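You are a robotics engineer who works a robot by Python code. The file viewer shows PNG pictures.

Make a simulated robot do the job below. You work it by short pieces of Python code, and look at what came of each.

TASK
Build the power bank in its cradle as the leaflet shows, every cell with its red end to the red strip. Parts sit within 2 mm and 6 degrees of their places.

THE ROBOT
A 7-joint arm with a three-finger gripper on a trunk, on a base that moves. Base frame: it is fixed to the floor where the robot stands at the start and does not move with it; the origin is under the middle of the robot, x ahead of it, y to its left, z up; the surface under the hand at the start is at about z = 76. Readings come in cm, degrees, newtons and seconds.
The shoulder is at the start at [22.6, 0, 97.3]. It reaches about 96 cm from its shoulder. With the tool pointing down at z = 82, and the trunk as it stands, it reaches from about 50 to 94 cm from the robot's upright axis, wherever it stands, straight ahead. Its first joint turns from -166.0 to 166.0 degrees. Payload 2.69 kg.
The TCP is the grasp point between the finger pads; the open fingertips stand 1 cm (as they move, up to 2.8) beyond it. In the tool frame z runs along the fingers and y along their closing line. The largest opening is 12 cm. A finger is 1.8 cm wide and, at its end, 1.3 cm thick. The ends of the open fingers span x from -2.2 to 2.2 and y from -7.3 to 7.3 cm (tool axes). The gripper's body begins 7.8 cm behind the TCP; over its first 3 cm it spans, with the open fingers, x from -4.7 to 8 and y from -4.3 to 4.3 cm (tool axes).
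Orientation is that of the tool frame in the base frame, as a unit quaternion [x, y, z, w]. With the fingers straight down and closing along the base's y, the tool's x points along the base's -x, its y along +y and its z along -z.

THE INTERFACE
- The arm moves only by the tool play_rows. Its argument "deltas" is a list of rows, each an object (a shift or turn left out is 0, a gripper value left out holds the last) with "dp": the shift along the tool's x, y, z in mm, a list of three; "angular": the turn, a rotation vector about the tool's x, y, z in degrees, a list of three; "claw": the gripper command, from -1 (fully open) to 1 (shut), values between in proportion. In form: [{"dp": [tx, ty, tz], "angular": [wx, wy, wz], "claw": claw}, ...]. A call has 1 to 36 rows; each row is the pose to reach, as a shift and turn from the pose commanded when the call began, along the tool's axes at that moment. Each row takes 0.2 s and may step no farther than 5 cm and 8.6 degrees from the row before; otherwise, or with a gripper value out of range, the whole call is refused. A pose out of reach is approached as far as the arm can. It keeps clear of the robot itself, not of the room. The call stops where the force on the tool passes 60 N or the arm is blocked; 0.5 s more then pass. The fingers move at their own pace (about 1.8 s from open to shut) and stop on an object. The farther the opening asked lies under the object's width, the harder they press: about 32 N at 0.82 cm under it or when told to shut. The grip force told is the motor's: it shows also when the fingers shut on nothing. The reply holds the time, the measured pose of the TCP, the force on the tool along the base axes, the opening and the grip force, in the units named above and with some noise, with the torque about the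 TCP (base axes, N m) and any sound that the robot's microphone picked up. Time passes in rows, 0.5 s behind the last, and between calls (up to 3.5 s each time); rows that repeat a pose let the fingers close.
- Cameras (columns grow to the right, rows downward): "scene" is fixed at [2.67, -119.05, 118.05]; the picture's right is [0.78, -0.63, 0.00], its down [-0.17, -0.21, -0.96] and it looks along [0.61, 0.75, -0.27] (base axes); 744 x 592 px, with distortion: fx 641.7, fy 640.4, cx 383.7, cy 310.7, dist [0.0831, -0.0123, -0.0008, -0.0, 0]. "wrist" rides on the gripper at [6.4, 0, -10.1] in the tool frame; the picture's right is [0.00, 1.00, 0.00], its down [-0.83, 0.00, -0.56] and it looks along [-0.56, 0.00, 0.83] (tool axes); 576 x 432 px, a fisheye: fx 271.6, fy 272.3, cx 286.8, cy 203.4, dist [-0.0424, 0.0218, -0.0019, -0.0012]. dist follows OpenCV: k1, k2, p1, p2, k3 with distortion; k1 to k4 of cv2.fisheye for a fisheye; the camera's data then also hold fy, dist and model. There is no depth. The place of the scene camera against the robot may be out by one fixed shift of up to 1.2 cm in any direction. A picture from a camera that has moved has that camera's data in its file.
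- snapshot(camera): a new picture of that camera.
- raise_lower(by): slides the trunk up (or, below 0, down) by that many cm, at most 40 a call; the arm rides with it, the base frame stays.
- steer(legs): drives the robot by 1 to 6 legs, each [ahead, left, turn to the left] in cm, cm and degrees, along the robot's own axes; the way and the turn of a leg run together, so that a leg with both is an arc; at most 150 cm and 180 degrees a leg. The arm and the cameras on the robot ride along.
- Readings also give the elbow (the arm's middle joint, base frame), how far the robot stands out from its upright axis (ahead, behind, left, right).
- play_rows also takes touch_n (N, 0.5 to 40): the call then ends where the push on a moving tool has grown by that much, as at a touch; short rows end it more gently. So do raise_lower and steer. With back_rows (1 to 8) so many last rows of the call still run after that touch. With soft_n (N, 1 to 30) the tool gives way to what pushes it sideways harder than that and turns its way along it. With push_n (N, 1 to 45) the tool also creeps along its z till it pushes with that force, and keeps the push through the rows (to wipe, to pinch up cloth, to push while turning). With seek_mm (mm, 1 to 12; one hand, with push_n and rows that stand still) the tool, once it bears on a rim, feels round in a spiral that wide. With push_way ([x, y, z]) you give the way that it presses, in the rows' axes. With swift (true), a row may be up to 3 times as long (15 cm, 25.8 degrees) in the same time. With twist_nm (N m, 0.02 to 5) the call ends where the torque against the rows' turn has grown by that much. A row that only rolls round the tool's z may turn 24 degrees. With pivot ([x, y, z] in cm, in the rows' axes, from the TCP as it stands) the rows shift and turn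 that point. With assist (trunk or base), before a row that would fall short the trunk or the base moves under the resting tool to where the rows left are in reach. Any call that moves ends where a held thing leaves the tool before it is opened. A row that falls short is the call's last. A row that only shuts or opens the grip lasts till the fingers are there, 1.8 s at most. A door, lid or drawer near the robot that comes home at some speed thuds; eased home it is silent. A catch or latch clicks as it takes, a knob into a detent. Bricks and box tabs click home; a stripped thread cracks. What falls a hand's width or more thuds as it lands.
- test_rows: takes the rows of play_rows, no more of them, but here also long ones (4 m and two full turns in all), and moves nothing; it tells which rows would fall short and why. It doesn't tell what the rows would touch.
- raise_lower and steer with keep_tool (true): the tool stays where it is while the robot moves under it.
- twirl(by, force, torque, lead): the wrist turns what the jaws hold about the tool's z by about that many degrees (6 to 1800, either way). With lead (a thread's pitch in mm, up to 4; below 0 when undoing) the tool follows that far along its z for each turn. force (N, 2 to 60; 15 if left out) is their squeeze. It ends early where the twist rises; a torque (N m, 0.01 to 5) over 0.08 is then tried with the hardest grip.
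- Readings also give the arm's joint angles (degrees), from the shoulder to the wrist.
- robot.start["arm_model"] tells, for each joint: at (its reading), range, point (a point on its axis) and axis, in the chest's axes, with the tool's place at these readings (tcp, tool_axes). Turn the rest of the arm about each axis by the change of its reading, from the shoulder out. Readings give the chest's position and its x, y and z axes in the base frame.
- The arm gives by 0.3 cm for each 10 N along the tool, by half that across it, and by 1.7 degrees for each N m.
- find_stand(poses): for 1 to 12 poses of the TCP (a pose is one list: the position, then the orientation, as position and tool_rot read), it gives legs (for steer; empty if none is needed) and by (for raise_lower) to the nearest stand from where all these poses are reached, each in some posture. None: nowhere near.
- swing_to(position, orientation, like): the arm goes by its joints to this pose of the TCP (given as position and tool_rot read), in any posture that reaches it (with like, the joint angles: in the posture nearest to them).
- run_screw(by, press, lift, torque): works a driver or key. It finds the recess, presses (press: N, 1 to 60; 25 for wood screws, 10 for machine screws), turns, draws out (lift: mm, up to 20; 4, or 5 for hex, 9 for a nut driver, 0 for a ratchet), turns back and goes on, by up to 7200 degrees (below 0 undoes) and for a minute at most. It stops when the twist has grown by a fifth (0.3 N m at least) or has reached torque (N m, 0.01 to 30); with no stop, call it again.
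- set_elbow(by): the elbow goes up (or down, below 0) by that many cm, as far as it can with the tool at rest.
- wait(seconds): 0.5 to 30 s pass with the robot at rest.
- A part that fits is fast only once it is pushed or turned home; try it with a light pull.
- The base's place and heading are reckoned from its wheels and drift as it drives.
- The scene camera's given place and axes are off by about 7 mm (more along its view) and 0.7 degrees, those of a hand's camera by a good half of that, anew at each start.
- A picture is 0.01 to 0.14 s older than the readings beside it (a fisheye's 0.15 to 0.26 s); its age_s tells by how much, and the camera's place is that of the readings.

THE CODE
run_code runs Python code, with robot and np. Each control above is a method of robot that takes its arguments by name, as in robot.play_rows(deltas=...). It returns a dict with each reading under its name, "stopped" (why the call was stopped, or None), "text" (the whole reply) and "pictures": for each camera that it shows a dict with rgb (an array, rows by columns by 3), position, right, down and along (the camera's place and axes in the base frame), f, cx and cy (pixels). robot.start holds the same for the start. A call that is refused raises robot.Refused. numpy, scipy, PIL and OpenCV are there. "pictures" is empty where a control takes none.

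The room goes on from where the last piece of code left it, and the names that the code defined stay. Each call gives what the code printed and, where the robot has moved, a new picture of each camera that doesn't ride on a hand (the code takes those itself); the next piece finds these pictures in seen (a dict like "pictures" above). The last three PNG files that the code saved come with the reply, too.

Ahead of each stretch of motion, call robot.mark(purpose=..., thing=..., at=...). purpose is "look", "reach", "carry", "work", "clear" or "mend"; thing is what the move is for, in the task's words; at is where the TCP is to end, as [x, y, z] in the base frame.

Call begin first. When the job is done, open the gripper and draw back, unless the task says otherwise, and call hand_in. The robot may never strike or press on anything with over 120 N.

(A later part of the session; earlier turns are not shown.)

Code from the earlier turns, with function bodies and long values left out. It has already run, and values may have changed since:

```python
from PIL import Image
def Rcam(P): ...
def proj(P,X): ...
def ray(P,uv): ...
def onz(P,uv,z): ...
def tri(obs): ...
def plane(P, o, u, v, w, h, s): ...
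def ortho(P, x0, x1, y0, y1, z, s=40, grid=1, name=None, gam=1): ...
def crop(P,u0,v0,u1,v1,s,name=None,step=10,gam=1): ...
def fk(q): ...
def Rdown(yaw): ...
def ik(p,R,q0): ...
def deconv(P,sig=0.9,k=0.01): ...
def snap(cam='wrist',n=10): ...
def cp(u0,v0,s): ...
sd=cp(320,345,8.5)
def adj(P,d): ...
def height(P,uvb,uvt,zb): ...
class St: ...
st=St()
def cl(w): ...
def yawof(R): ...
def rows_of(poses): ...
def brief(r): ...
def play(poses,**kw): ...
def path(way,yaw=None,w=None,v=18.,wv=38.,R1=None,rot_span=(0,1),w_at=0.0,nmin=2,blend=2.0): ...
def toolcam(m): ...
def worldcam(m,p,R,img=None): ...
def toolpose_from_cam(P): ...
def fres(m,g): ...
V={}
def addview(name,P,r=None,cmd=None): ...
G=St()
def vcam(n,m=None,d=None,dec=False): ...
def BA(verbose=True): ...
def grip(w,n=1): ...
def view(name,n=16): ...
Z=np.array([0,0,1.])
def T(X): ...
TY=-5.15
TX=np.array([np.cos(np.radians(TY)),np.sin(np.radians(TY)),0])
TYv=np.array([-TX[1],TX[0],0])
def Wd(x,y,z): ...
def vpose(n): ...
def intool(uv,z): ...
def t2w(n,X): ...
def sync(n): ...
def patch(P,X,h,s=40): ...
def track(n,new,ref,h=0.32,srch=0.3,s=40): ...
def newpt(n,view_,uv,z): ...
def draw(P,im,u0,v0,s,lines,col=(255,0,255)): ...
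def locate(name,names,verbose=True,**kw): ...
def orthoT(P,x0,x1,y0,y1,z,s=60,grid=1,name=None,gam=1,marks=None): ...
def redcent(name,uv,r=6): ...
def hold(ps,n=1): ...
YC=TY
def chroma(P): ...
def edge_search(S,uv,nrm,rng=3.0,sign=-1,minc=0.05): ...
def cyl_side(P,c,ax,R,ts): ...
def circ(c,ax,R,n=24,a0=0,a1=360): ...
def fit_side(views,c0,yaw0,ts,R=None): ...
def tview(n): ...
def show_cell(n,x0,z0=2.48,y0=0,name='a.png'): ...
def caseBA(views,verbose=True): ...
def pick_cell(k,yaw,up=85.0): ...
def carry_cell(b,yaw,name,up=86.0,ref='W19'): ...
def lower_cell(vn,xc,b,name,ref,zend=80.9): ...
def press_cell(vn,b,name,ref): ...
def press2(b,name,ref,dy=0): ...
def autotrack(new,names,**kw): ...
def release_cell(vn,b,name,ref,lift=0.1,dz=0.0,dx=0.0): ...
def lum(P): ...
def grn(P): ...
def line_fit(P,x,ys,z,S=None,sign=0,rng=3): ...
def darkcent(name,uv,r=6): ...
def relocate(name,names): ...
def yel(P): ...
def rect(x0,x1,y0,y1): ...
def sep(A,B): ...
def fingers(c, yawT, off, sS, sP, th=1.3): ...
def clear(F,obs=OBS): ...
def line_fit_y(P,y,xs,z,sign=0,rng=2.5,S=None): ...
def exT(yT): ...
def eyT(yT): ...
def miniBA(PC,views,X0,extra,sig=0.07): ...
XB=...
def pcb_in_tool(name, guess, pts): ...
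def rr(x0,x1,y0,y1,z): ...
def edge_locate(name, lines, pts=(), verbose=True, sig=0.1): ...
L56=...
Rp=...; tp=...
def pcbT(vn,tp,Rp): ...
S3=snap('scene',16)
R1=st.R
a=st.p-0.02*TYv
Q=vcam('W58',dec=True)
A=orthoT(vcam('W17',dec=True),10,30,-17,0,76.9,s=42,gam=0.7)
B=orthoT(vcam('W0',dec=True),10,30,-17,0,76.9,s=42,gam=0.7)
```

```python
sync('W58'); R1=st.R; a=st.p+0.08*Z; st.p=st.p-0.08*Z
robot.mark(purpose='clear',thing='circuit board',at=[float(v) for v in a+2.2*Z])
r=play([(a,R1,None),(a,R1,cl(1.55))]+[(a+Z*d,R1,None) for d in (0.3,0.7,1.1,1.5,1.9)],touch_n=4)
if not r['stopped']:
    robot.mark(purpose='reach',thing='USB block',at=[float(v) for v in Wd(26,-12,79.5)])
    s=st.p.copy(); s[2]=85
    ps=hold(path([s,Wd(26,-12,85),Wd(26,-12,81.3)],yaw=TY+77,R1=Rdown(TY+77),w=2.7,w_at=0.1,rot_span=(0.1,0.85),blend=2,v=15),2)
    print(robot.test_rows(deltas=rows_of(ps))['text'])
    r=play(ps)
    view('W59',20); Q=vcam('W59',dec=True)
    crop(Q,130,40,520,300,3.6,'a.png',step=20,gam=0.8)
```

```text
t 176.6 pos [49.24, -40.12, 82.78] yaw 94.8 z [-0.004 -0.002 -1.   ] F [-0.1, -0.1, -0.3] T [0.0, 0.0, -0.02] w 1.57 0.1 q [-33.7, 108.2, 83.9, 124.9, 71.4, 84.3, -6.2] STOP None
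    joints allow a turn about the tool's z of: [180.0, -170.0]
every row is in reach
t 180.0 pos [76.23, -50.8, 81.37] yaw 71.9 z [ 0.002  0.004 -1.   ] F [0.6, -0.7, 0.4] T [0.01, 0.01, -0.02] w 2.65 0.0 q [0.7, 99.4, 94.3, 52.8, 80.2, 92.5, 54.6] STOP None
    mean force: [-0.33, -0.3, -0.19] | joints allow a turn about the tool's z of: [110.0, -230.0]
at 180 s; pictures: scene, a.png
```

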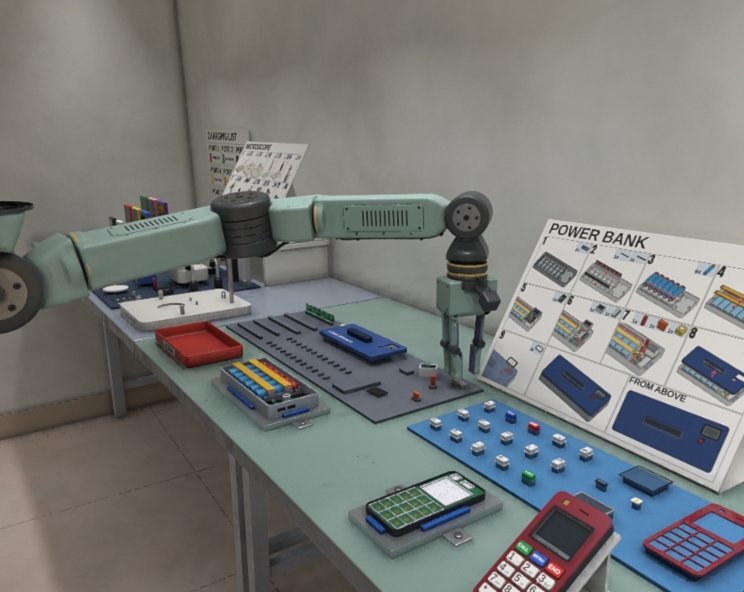

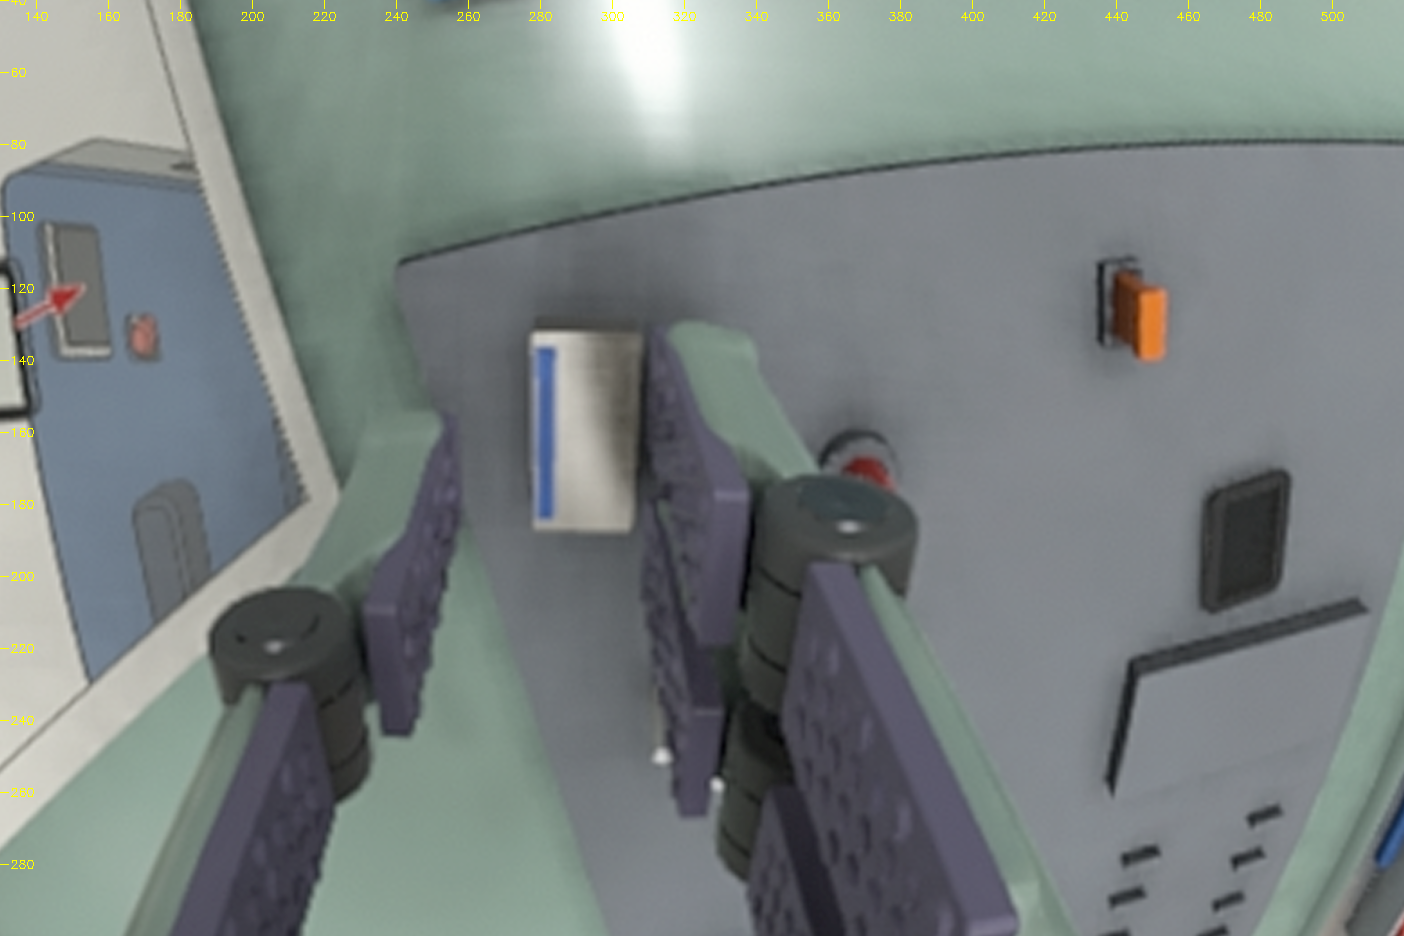

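```python
crop(Q,265,120,320,197,12,'a.png',gam=0.8)
crop(Q,425,100,500,220,8,'b.png',gam=0.7)
```

```text
at 180 s; pictures: a.png, b.png
```

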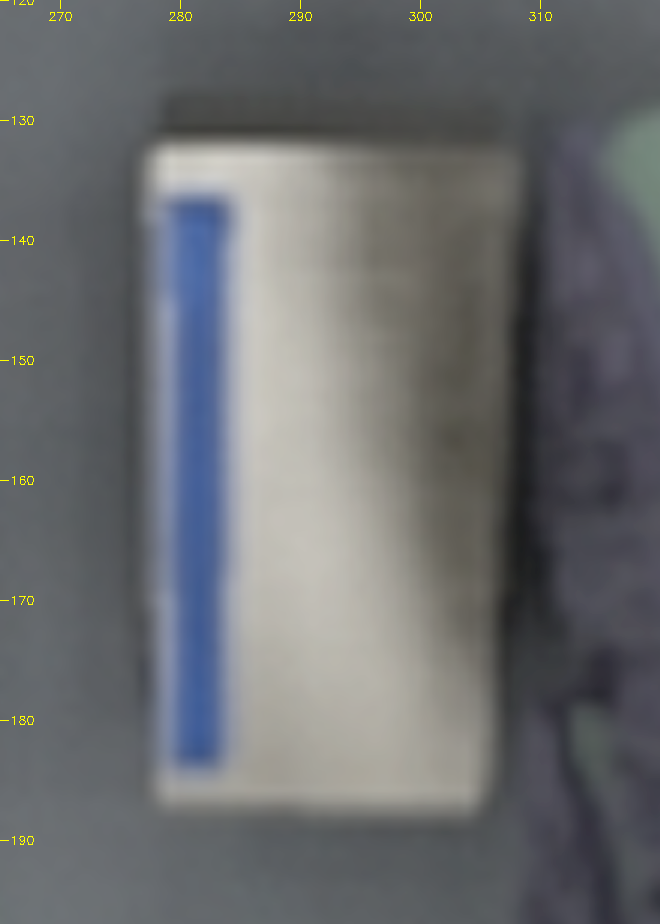

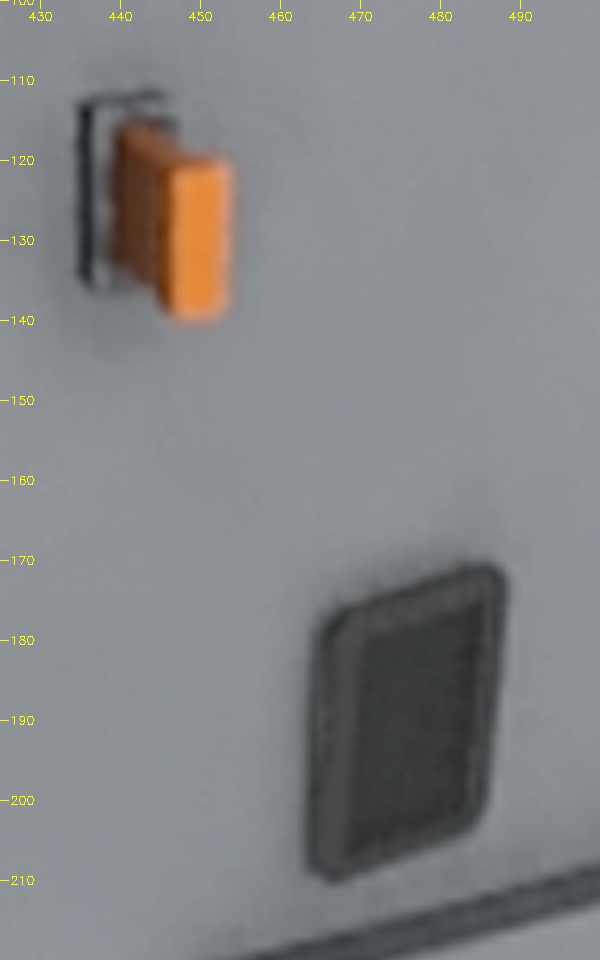

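```python
a59=cp(265,120,12); b59=cp(425,100,8); b17=cp(85,190,8); cS=cp(395,355,16)
UP={'u_in_m':{'W59':a59(524,146),'W17':b17(244,701),'S':cS(1062,480)},
'u_in_p':{'W59':a59(486,812),'W17':b17(466,766),'S':cS(903,370)},
'u_out_m':{'W59':a59(143,143),'W17':b17(272,797),'S':cS(1188,452)},
'u_out_p':{'W59':a59(155,806),'W17':b17(476,842)},
'fuse':{'W59':b59(200,240),'W17':b17(27,207),'S':cS(329,594)},
'mat3':{'W59':(130+398/3.6,40+264/3.6),'S':sd(1385,372)}}
for n,o in UP.items():
    X,e=tri([(vcam(c),uv) for c,uv in o.items()]); X2,e2=tri([(vcam(c),uv) for c,uv in o.items() if c!='S']) if len(o)>2 else (X,e); print(n,T(X)[0],[x.tolist() for x in e],T(X2)[0])
for z in (76.9,77.0,77.1,77.2):
    c=T(onz(Q,[UP[n]['W59'] for n in('u_in_m','u_in_p','u_out_p','u_out_m')],z)); print(z,c.mean(0).round(3),np.linalg.norm(c[0]-c[1]).round(3),np.linalg.norm(c[2]-c[3]).round(3),np.linalg.norm(c[0]-c[3]).round(3),np.linalg.norm(c[1]-c[2]).round(3),np.degrees(np.arctan2(*((c[1]-c[0]+c[2]-c[3])[[1,0]]))).round(2))
Sv=vcam('S'); print('h',height(Sv,cS(1062,549),cS(1062,480),76.09),height(Sv,cS(1186,526),cS(1188,452),76.09))
print('disp h',height(Sv,cS(378,350),cS(377,210),76.09),'button',height(Sv,cS(599,515),cS(599,326),76.09),'fuse',height(Sv,cS(329,712),cS(329,594),76.09))
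print(T(vpose('W59')[0]),yawof(vpose('W59')[1])-TY)
```

```text
u_in_m [ 24.55  -13.393  77.038] [[-2.6, -1.6], [-0.1, -0.2], [-0.9, -0.4]] [ 24.444 -13.293  77.127]
u_in_p [ 25.342 -10.013  76.994] [[-1.6, -2.0], [0.2, -0.1], [-0.7, -0.6]] [25.251 -9.936 77.104]
u_out_m [ 26.184 -13.704  77.165] [[-1.9, 0.4], [-0.3, -1.9], [0.0, -0.9]] [ 26.154 -13.672  77.338]
u_out_p [ 26.819 -10.4    77.215] [[0.2, -0.3], [0.1, 0.2]] [ 26.819 -10.4    77.215]
fuse [ 16.087 -12.306  77.471] [[-1.0, -0.6], [-0.3, -0.0], [-0.4, -0.2]] [ 16.049 -12.257  77.502]
mat3 [ 27.993 -14.977  76.02 ] [[-1.0, -0.5], [-0.4, -0.0]] [ 27.993 -14.977  76.02 ]
76.9 [ 25.678 -11.708  76.9  ] 3.532 3.504 1.725 1.664 76.62
77.0 [ 25.669 -11.755  77.   ] 3.506 3.48 1.713 1.652 76.62
77.1 [ 25.661 -11.802  77.1  ] 3.482 3.454 1.701 1.64 76.61
77.2 [ 25.652 -11.848  77.2  ] 3.457 3.429 1.688 1.628 76.62
h 76.85260043251691 76.91225226071396
disp h 77.70843938126156 button 78.19235162730396 fuse 77.35265886965324
[[ 26.059 -12.042  81.342]] 77.06530567240645
at 180 s; pictures: none, as the robot has not moved
```

```python
import inspect
P=vcam('W59',dec=True)
Image.fromarray(P['rgb']).resize((1152,864),Image.BICUBIC).save('a.png')
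S=snap('scene',4)
Image.fromarray(S['rgb']).resize((1488,1184),Image.BICUBIC).save('b.png')
print(list(V.keys()))
print(T(vpose('W59')[0]), yawof(vpose('W59')[1])-TY, V['W59']['d'])
import os; print([f for f in os.listdir('.') if f.endswith('.png')])
```

```text
['W0', 'W1', 'W2', 'W3', 'W4', 'W5', 'W6', 'W7', 'W8', 'W9', 'W10', 'W11', 'W12', 'W13', 'W14', 'W15', 'W16', 'W17', 'W18', 'W19', 'W20', 'W21', 'W22', 'W23', 'W24', 'W25', 'W26', 'W27', 'W28', 'W29', 'W30', 'W31', 'W32', 'W33', 'W34', 'W35', 'W36', 'W37', 'W38', 'W39', 'W40', 'W41', 'W42', 'W43', 'W44', 'W45', 'W46', 'W47', 'W48', 'W49', 'W50', 'W51', 'W52', 'W53', 'W54', 'W55', 'W56', 'W57', 'W58', 'W59']
[[ 26.059 -12.042  81.342]] 77.06530567240645 [0. 0. 0. 0. 0. 0.]
['wrist.png', 'leaf.png', 'parts.png', 'a.png', 'c.png', 'b.png']
at 180 s; pictures: a.png, b.png
```

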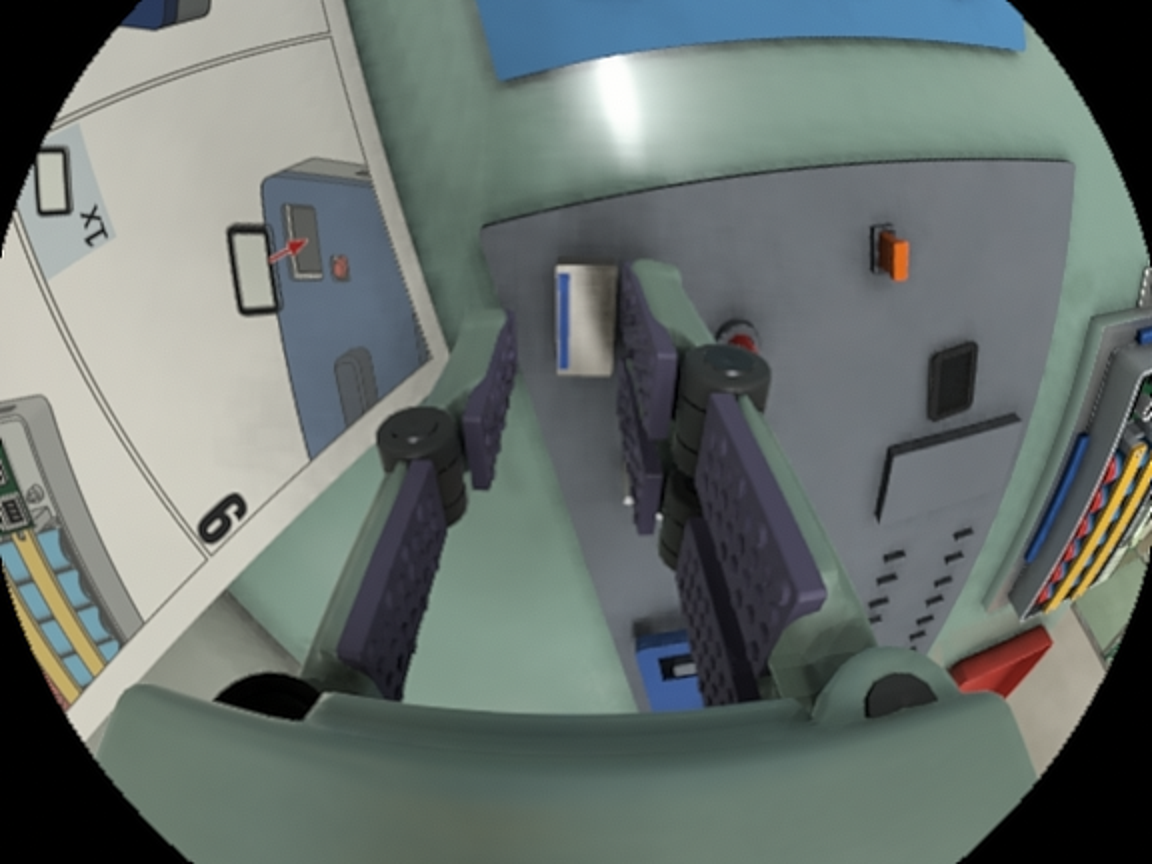

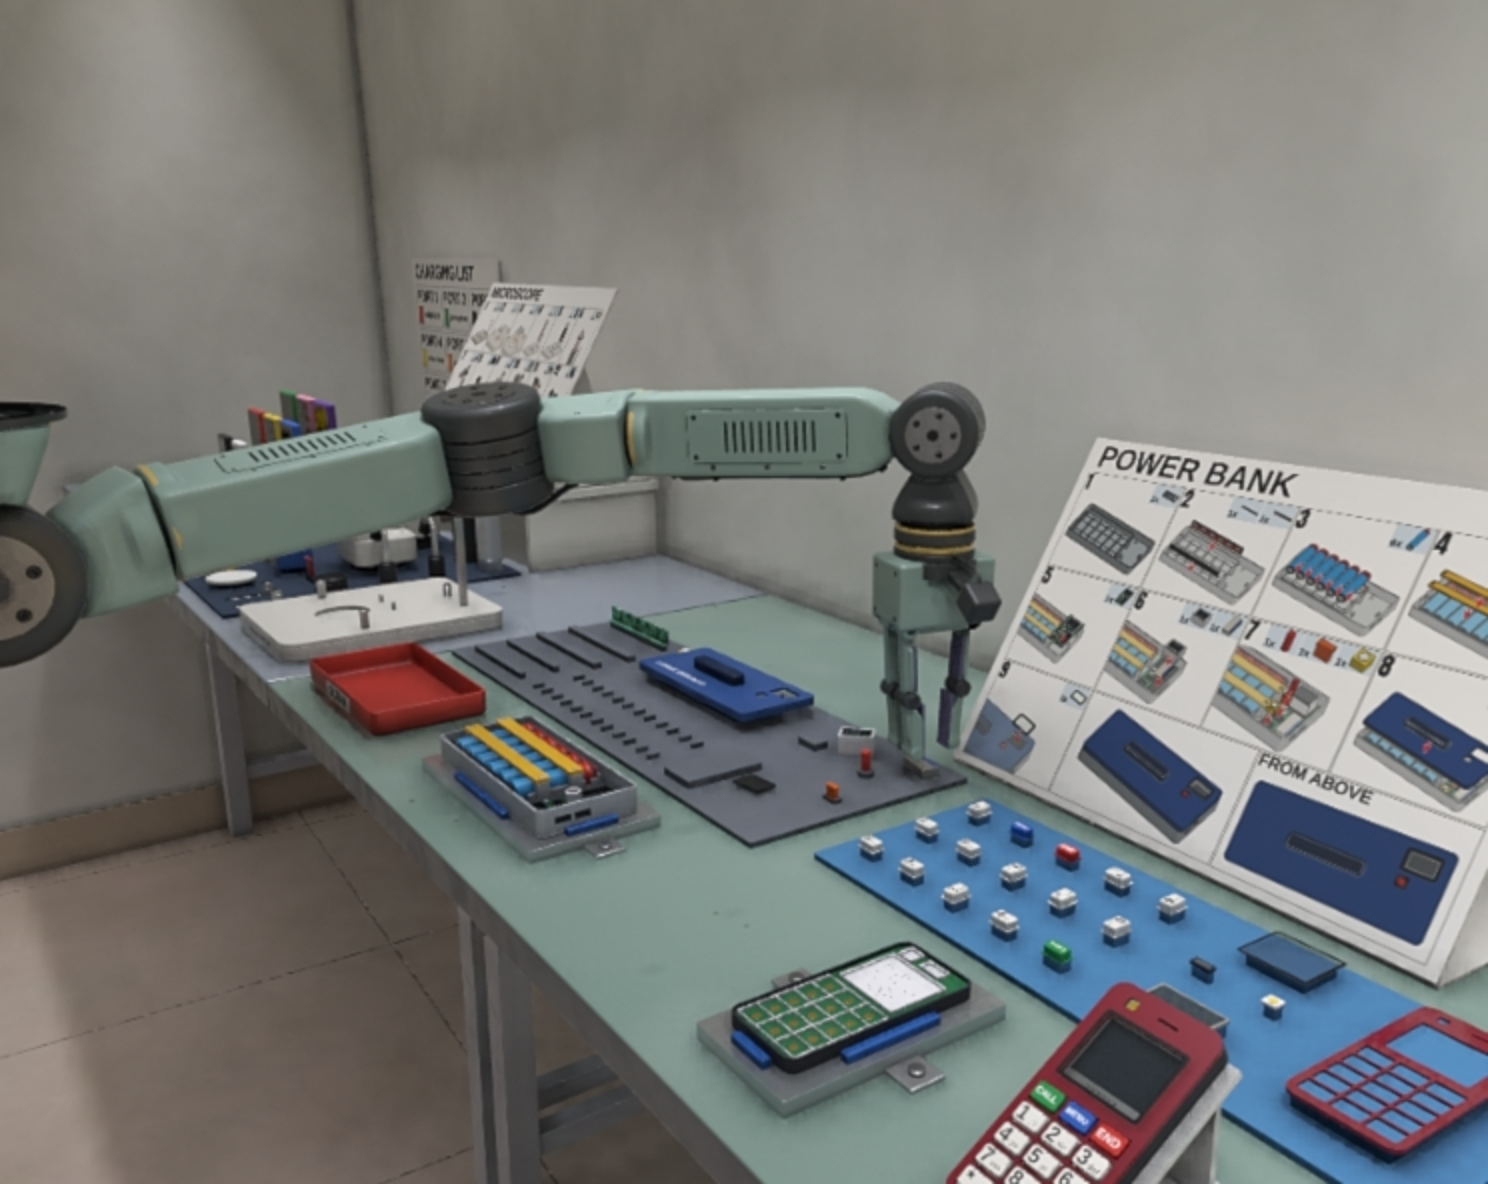

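View leaf.png

```text
The path leaf.png is not an absolute path, it should start with `/`. Maybe you meant /leaf.png?
```

```python
print(os.getcwd())
S=snap('scene',16); Sd=deconv(S,0.7,0.015)
crop(Sd,540,285,690,385,8,'a.png',step=0)
crop(Sd,400,350,480,405,14,'b.png',step=10)
crop(vcam('W59',dec=True),260,115,340,205,10,'c.png',step=10)
```

```text
/workdir/runs/start0
at 180 s; pictures: a.png, b.png, c.png
```

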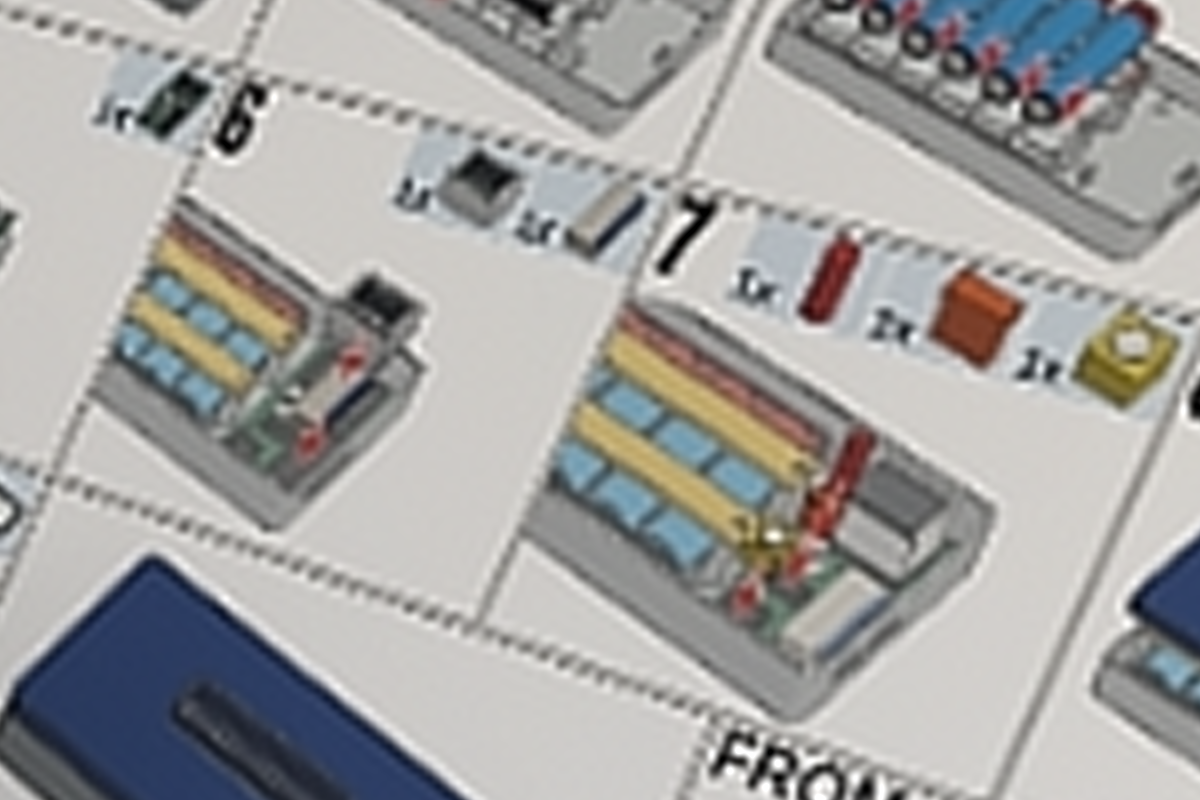

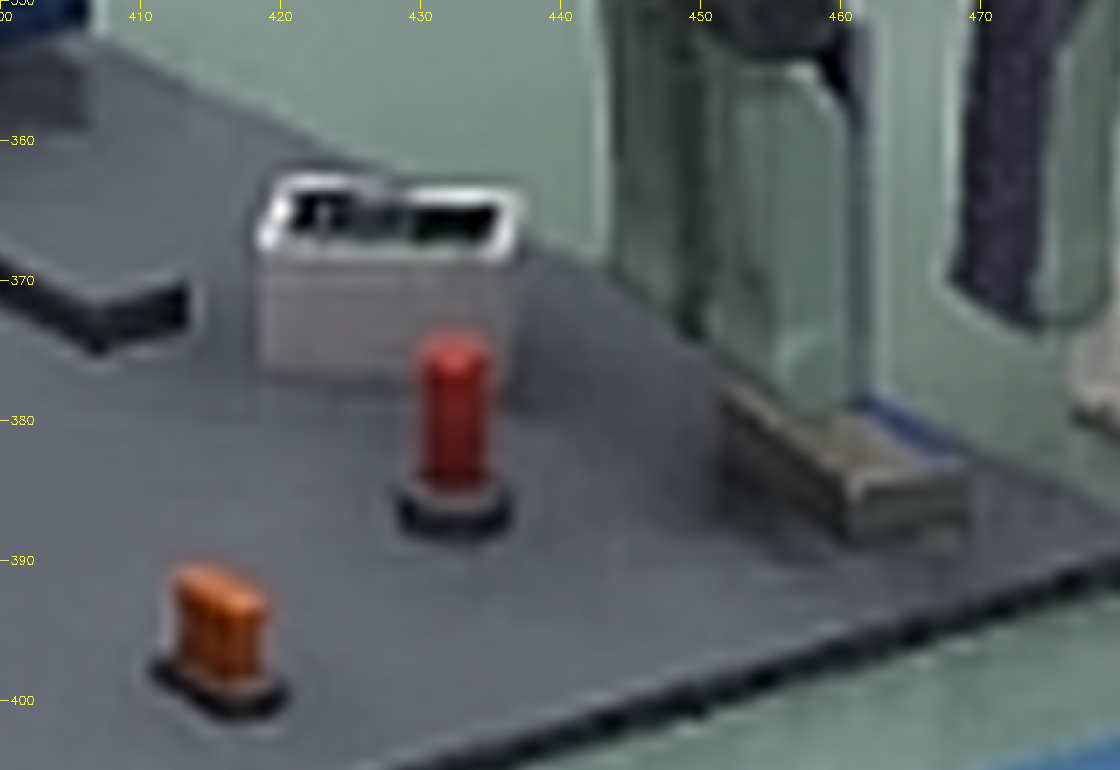

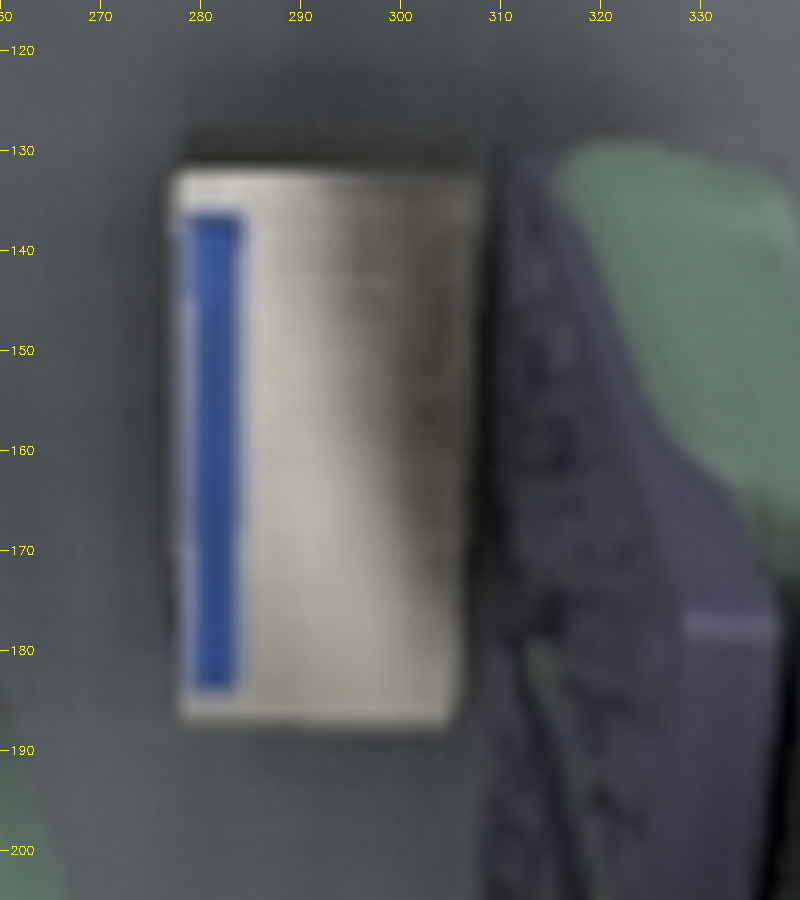

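```python
sync('W59')
tgt=Wd(25.67,-11.77,79.57)
robot.mark(purpose='reach',thing='USB block',at=list(map(float,tgt)))
ps=path([Wd(25.67,-11.77,80.4),tgt],yaw=TY+76.6,v=5,blend=0.5)
r=play(hold(ps,1),touch_n=4)
print(T(np.array(r['position'])),r['stopped'])
P=view('W60')
crop(P,240,110,360,220,8,'a.png')
S=snap('scene',8); crop(deconv(S,0.7,0.015),430,355,490,400,16,'b.png')
```

```text
t 181.1 pos [75.84, -50.48, 79.54] yaw 71.3 z [-0.003 -0.002 -1.   ] F [-0.3, -0.7, 0.2] T [0.01, 0.0, 0.02] w 2.65 0.1 q [-0.9, 98.1, 94.6, 55.6, 80.5, 90.9, 53.9] STOP None
    joints allow a turn about the tool's z of: [110.0, -230.0]
[[ 25.62  -11.762  79.54 ]] None
at 181 s; pictures: scene, a.png, b.png
```

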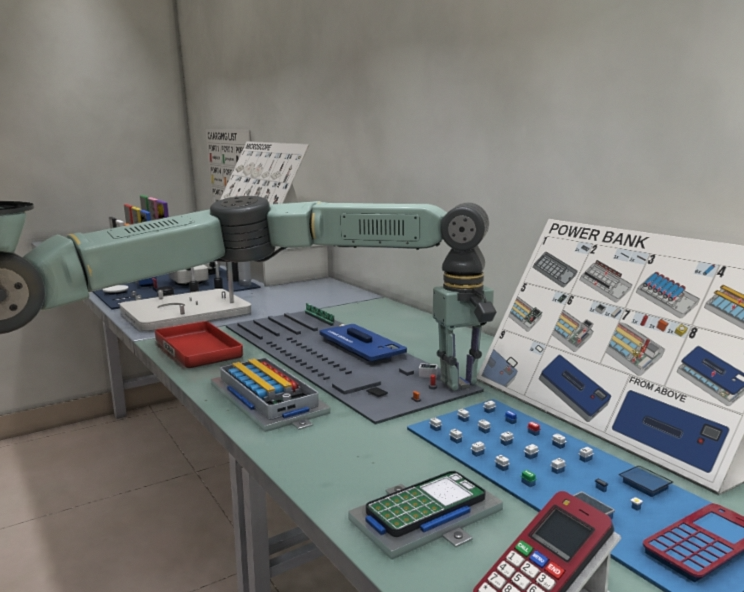

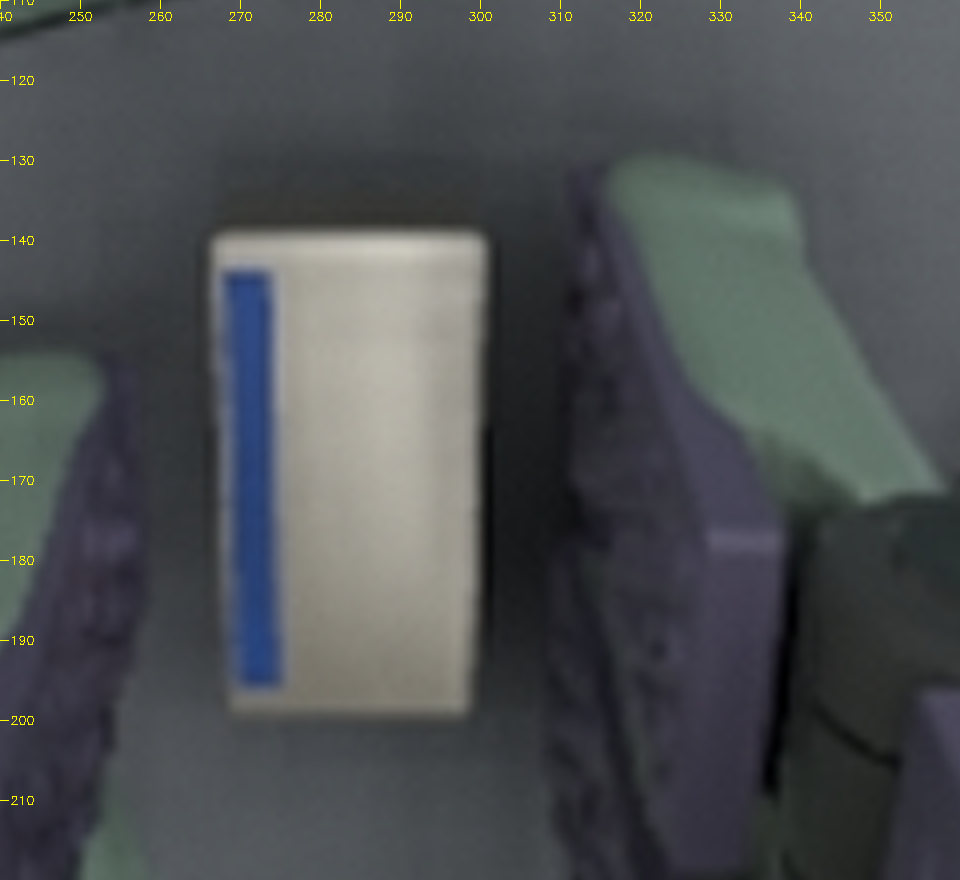

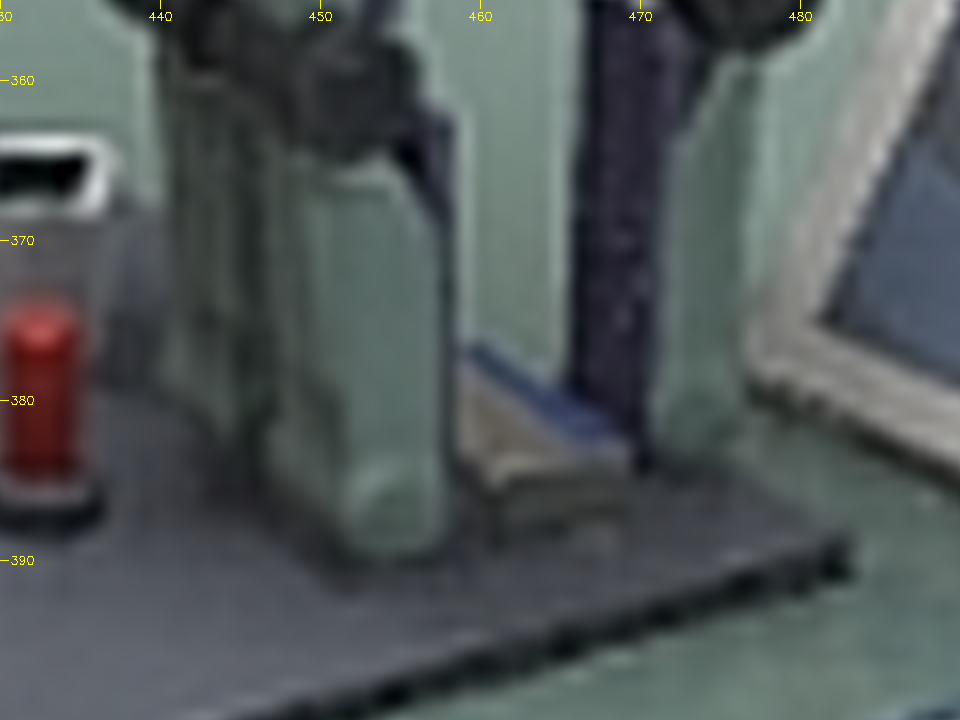

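```python
c=cp(240,110,8)
uv60=np.array([c(212,233),c(487,233),c(470,714),c(230,714)])
c=cp(260,115,10)
uv59=np.array([c(171,172),c(484,173),c(452,729),c(180,723)])
for z in [76.8,76.9,77.0,77.1,77.2,77.3]:
    A=T(onz(vcam('W59'),uv59,z));B=T(onz(vcam('W60'),uv60,z))
    sz=lambda A:((np.linalg.norm(A[0]-A[3])+np.linalg.norm(A[1]-A[2]))/2,(np.linalg.norm(A[0]-A[1])+np.linalg.norm(A[3]-A[2]))/2)
    print(z,A.mean(0),B.mean(0),np.round(sz(A),3),np.round(sz(B),3))
print(intool(uv60,2.5))
```

```text
76.8 [ 25.69325 -11.65     76.8    ] [ 25.57625 -11.8365   76.8    ] [3.543 1.683] [3.467 1.65 ]
76.9 [ 25.68475 -11.69675  76.9    ] [ 25.5635 -11.8855  76.9   ] [3.519 1.671] [3.439 1.637]
77.0 [ 25.67625 -11.74375  77.     ] [ 25.5505 -11.935   77.    ] [3.493 1.659] [3.412 1.624]
77.1 [ 25.66775 -11.7905   77.1    ] [ 25.53775 -11.98425  77.1    ] [3.468 1.648] [3.383 1.611]
77.2 [ 25.659   -11.83725  77.2    ] [ 25.52475 -12.03325  77.2    ] [3.443 1.635] [3.355 1.597]
77.3 [ 25.65075 -11.88425  77.3    ] [ 25.51225 -12.08325  77.3    ] [3.418 1.624] [3.328 1.584]
[[ 1.84537964 -0.82559024  2.5       ]
 [ 1.84292424  0.80226896  2.5       ]
 [-1.55628177  0.77567054  2.5       ]
 [-1.55719997 -0.82587718  2.5       ]]
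at 181 s; pictures: none, as the robot has not moved
```

```python
r=play([(st.p,st.R,cl(1.0)),(st.p,st.R,None)])
P=view('W61')
crop(P,240,110,360,220,8,'a.png')
print(r['opening'] if 'opening' in r else r.keys())
```

```text
t 182.3 pos [75.9, -50.62, 79.52] yaw 71.3 z [-0.003 -0.002 -1.   ] F [0.3, -0.2, 0.2] T [-0.02, 0.0, 0.02] w 1.59 20.3 q [-0.6, 98.1, 94.6, 55.2, 80.5, 90.9, 54.1] STOP None
    mean force: [0.25, 0.51, 0.27] | joints allow a turn about the tool's z of: [110.0, -230.0]
dict_keys(['stopped', 'text', 'time', 'position', 'tool_rot', 'force', 'mean force', 'wrist_torque', 'gripper_width', 'gripper_force', 'joint angles', 'elbow', "joints allow a turn about the tool's z of", 'trunk travel left (down, up)', 'robot x, y, heading', 'stands out', 'chest position', 'chest axes', 'pictures'])
at 182 s; pictures: scene, a.png
```

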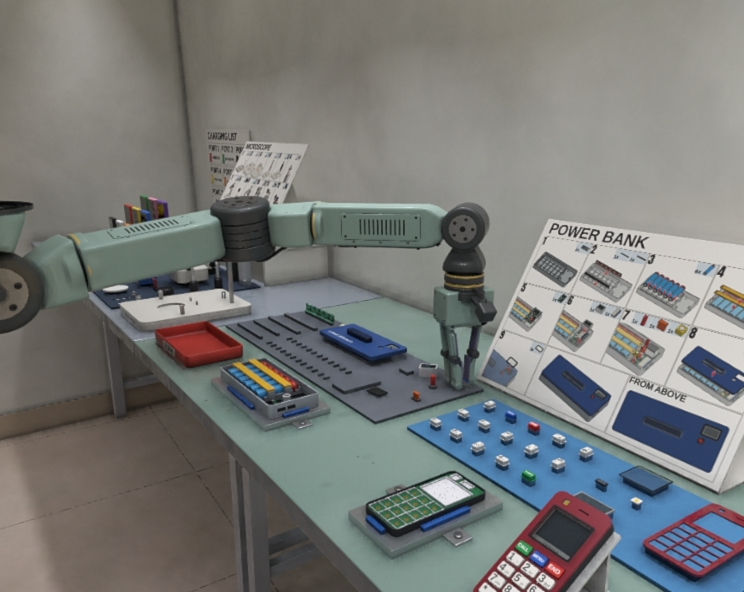

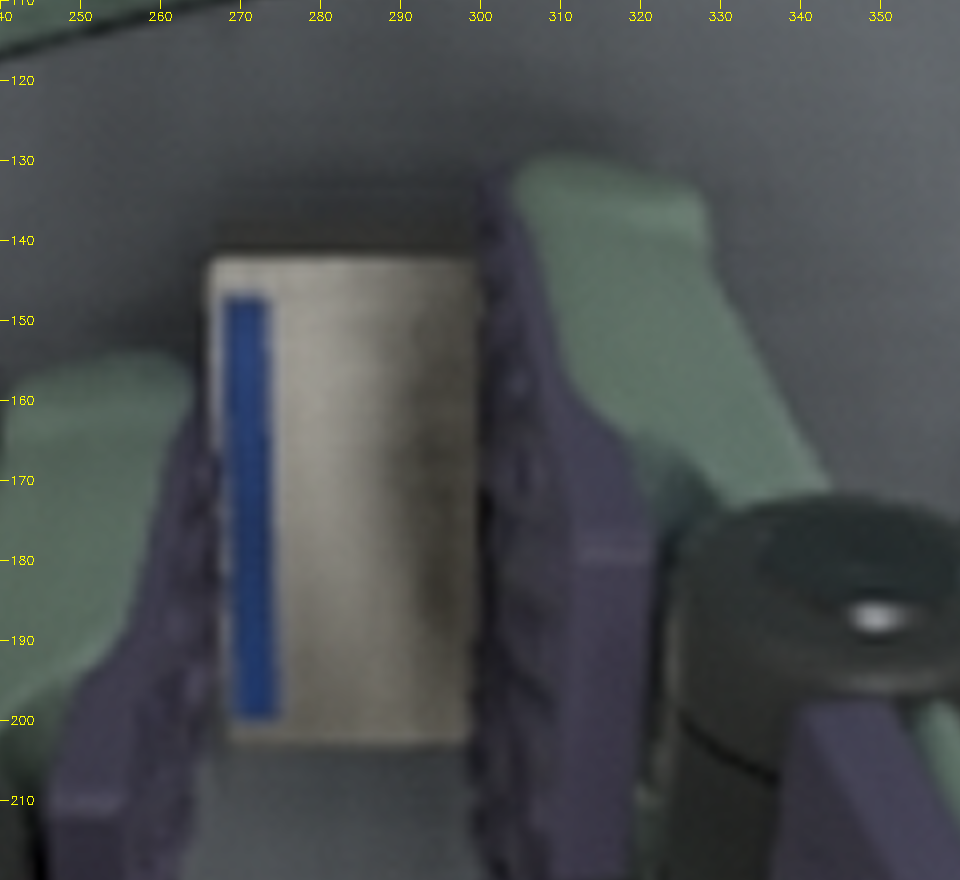

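```python
tgt=Wd(-3.61,-5.32,82.9)
robot.mark(purpose='carry',thing='USB block',at=list(map(float,Wd(-3.61,-5.32,81.95))))
ps=path([Wd(25.67,-11.77,84.5),Wd(-3.61,-5.32,85.0),tgt],yaw=YC,blend=3.0,rot_span=(0.08,0.9))
r=play(hold(ps,2))
print(T(np.array(r['position'])),r['stopped'])
P=view('W62')
Image.fromarray(P['rgb']).resize((1152,864),Image.BICUBIC).save('b.png')
crop(P,230,90,370,240,7,'a.png')
print(L56)
```

```text
t 186.0 pos [47.29, -41.37, 82.96] yaw -5.3 z [-0.    -0.002 -1.   ] F [0.2, 0.5, -0.2] T [0.01, 0.01, -0.01] w 1.59 20.1 q [-30.2, 100.4, 79.4, 126.7, 75.2, 92.0, 87.3] STOP None
    mean force: [0.06, -0.06, -0.25] | joints allow a turn about the tool's z of: [80.0, -260.0]
[[-3.633 -5.252 82.96 ]] None
[((-5.5, -6.385, 79), (-2.3, -6.385, 79), (0, 1), <function lum at 0x7f07631ca660>, -1, 10), ((-2.3, -6.385, 79), (1, -6.385, 79), (0, 1), <function lum at 0x7f07631ca660>, -1, 10), ((1.72, -1.2, 79), (1.72, 0.2, 79), (1, 0), <function lum at 0x7f07631ca660>, 1, 6), ((1.94, -5.7, 79), (1.94, -3.6, 79), (1, 0), <function lum at 0x7f07631ca660>, 1, 8), ((-3.05, 1.0, 79.31), (-3.05, 3.6, 79.31), (1, 0), <function yel at 0x7f07631c8220>, -1, 8), ((-1.465, 2.9, 79.31), (-1.465, 4.2, 79.31), (1, 0), <function yel at 0x7f07631c8220>, 1, 6)]
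at 186 s; pictures: scene, b.png, a.png
```

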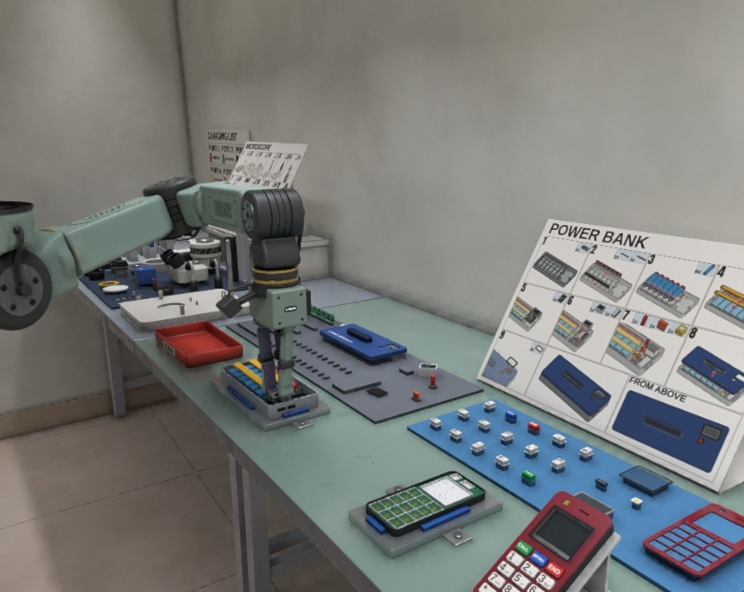

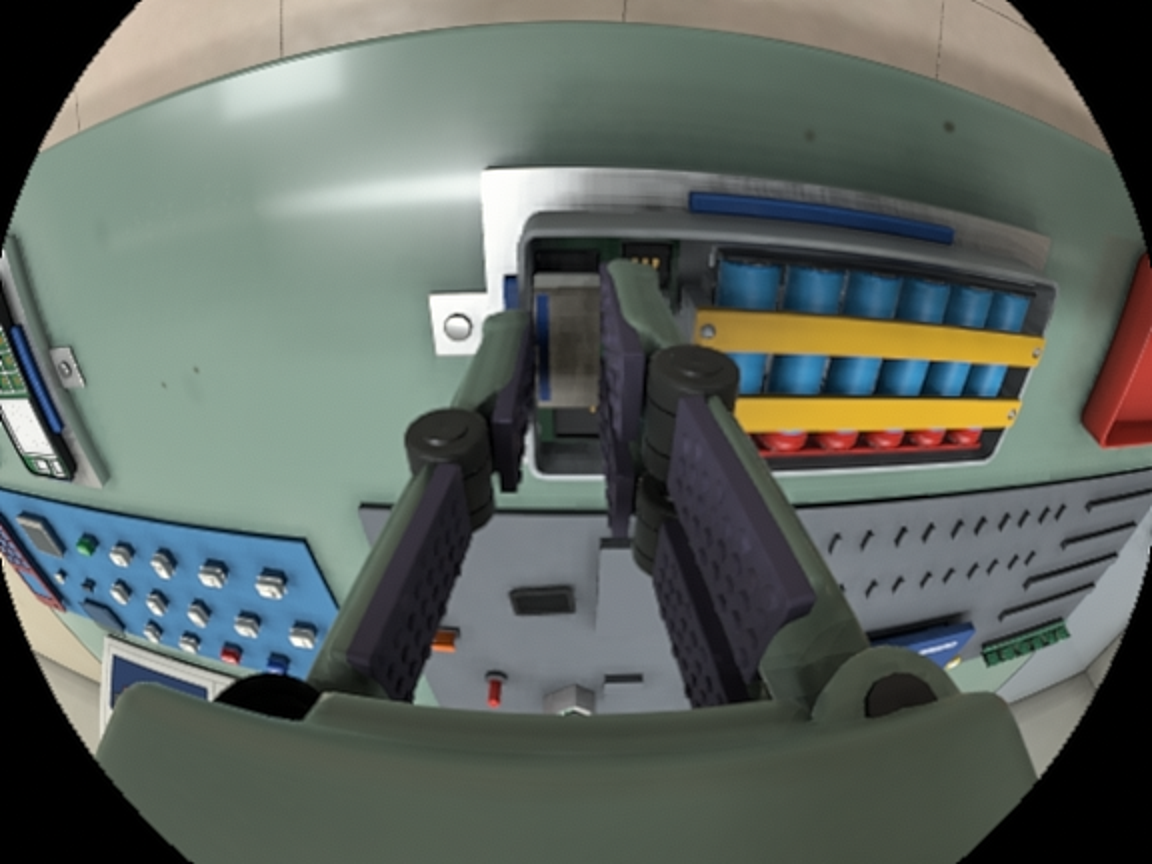

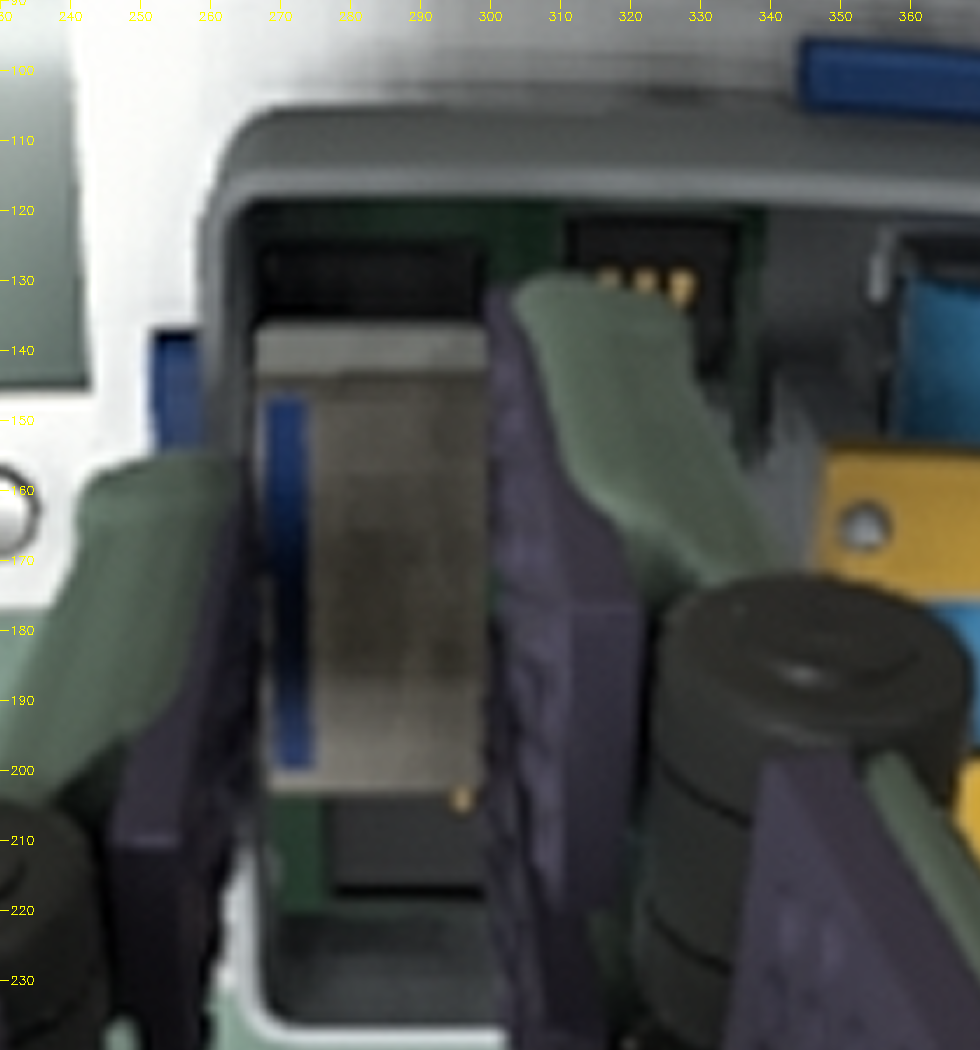

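```python
print([k for k in G.X if k.startswith('pin')],[T(G.X[k]) for k in G.X if k.startswith('pin')])
print({k:np.round(v,3) for k,v in XB.items()})
c=cp(230,90,7)
P=vcam('W62',dec=True)
pinB=np.array(c(864,525))
print(proj(P,Wd(-3.65,-1.43,79.4)),pinB)
L62=[((-5.8,-6.385,79),(-5.0,-6.385,79),(0,1),lum,-1,5),((0.2,-6.385,79),(1.1,-6.385,79),(0,1),lum,-1,5),
     ((-6.24,-5.7,79),(-6.24,-2.0,79),(1,0),lum,-1,10),((1.72,-5.7,79),(1.72,-4.4,79),(1,0),lum,1,6),
     ((-4.26,-1.0,79.31),(-4.26,5,79.31),(1,0),yel,1,8),((-4.26,5,79.31),(-4.26,11,79.31),(1,0),yel,1,8),((-3.05,1.0,79.31),(-3.05,10,79.31),(1,0),yel,-1,8),((-1.465,1.0,79.31),(-1.465,10,79.31),(1,0),yel,1,8),
     ((-4.1,-1.81,79.31),(-3.3,-1.81,79.31),(0,1),yel,1,4)]
edge_locate('W62',L62,[(G.X['pinB'],pinB)])
P=vcam('W62',dec=True)
def rc(cx,cy,a,b): return [(cx-a/2,cy-b/2),(cx+a/2,cy-b/2),(cx+a/2,cy+b/2),(cx-a/2,cy+b/2),(cx-a/2,cy-b/2)]
SK=dict(u=(-3.61,-5.32,3.55,1.78),d=(0.07,-4.17,2.2,3.15),l=(-5.02,-3.07,1.4,1.4),f=(-3.18,-3.47,0.63,1.28))
mk=[rc(*v) for v in SK.values()]
orthoT(P,-7,3,-7.5,-1,77.85,s=100,name='a.png',gam=0.55,marks=mk)
dots=np.array([c(609,283),c(645,283),c(682,285),c(462,799)])
print(T(onz(P,dots,77.58)))
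```

```text
['pinA', 'pinB', 'pinC', 'pinD'] [array([[-0.855, -1.432, 79.227]]), array([[-3.65 , -1.43 , 79.272]]), array([[-3.672, 12.096, 79.202]]), array([[-0.895, 12.09 , 79.231]])]
{'c_mm': array([ 58.629, -41.085,  77.077]), 'c_pm': array([ 66.009, -41.767,  77.084]), 'c_mp': array([ 59.036, -36.9  ,  77.08 ]), 'h1': array([ 61.031, -37.504,  77.081]), 'h2': array([ 63.128, -40.792,  77.082]), 'tube': array([ 62.906, -38.37 ,  77.951]), 'usock': array([ 61.046, -40.368,  77.114]), 'lsock': array([ 59.843, -37.999,  77.114]), 'fsock': array([ 61.641, -38.566,  77.112]), 'dsock': array([ 64.819, -39.549,  77.117]), 'c_pp': array([ 66.415, -37.581,  77.087]), 'd1': array([ 64.791, -39.868,  77.117])}
[[354.10822942 165.05915119]] [353.42857143 165.        ]
W62 [(5, 0.27), (5, 0.13), (10, -0.5), (6, 0.01), (7, 0.75), (8, -0.07), (8, -0.48), (8, 0.45), (4, -0.26)] T [-3.712 -5.227 82.905] yaw -5.38 z [-1.9e-03  2.0e-04 -1.0e+00] d [-0.07  0.04 -0.07]
[[-5.056e+00 -3.340e+00  7.758e+01]
 [-5.062e+00 -3.040e+00  7.758e+01]
 [-5.053e+00 -2.729e+00  7.758e+01]
 [ 7.400e-02 -4.491e+00  7.758e+01]]
at 186 s; pictures: a.png
```

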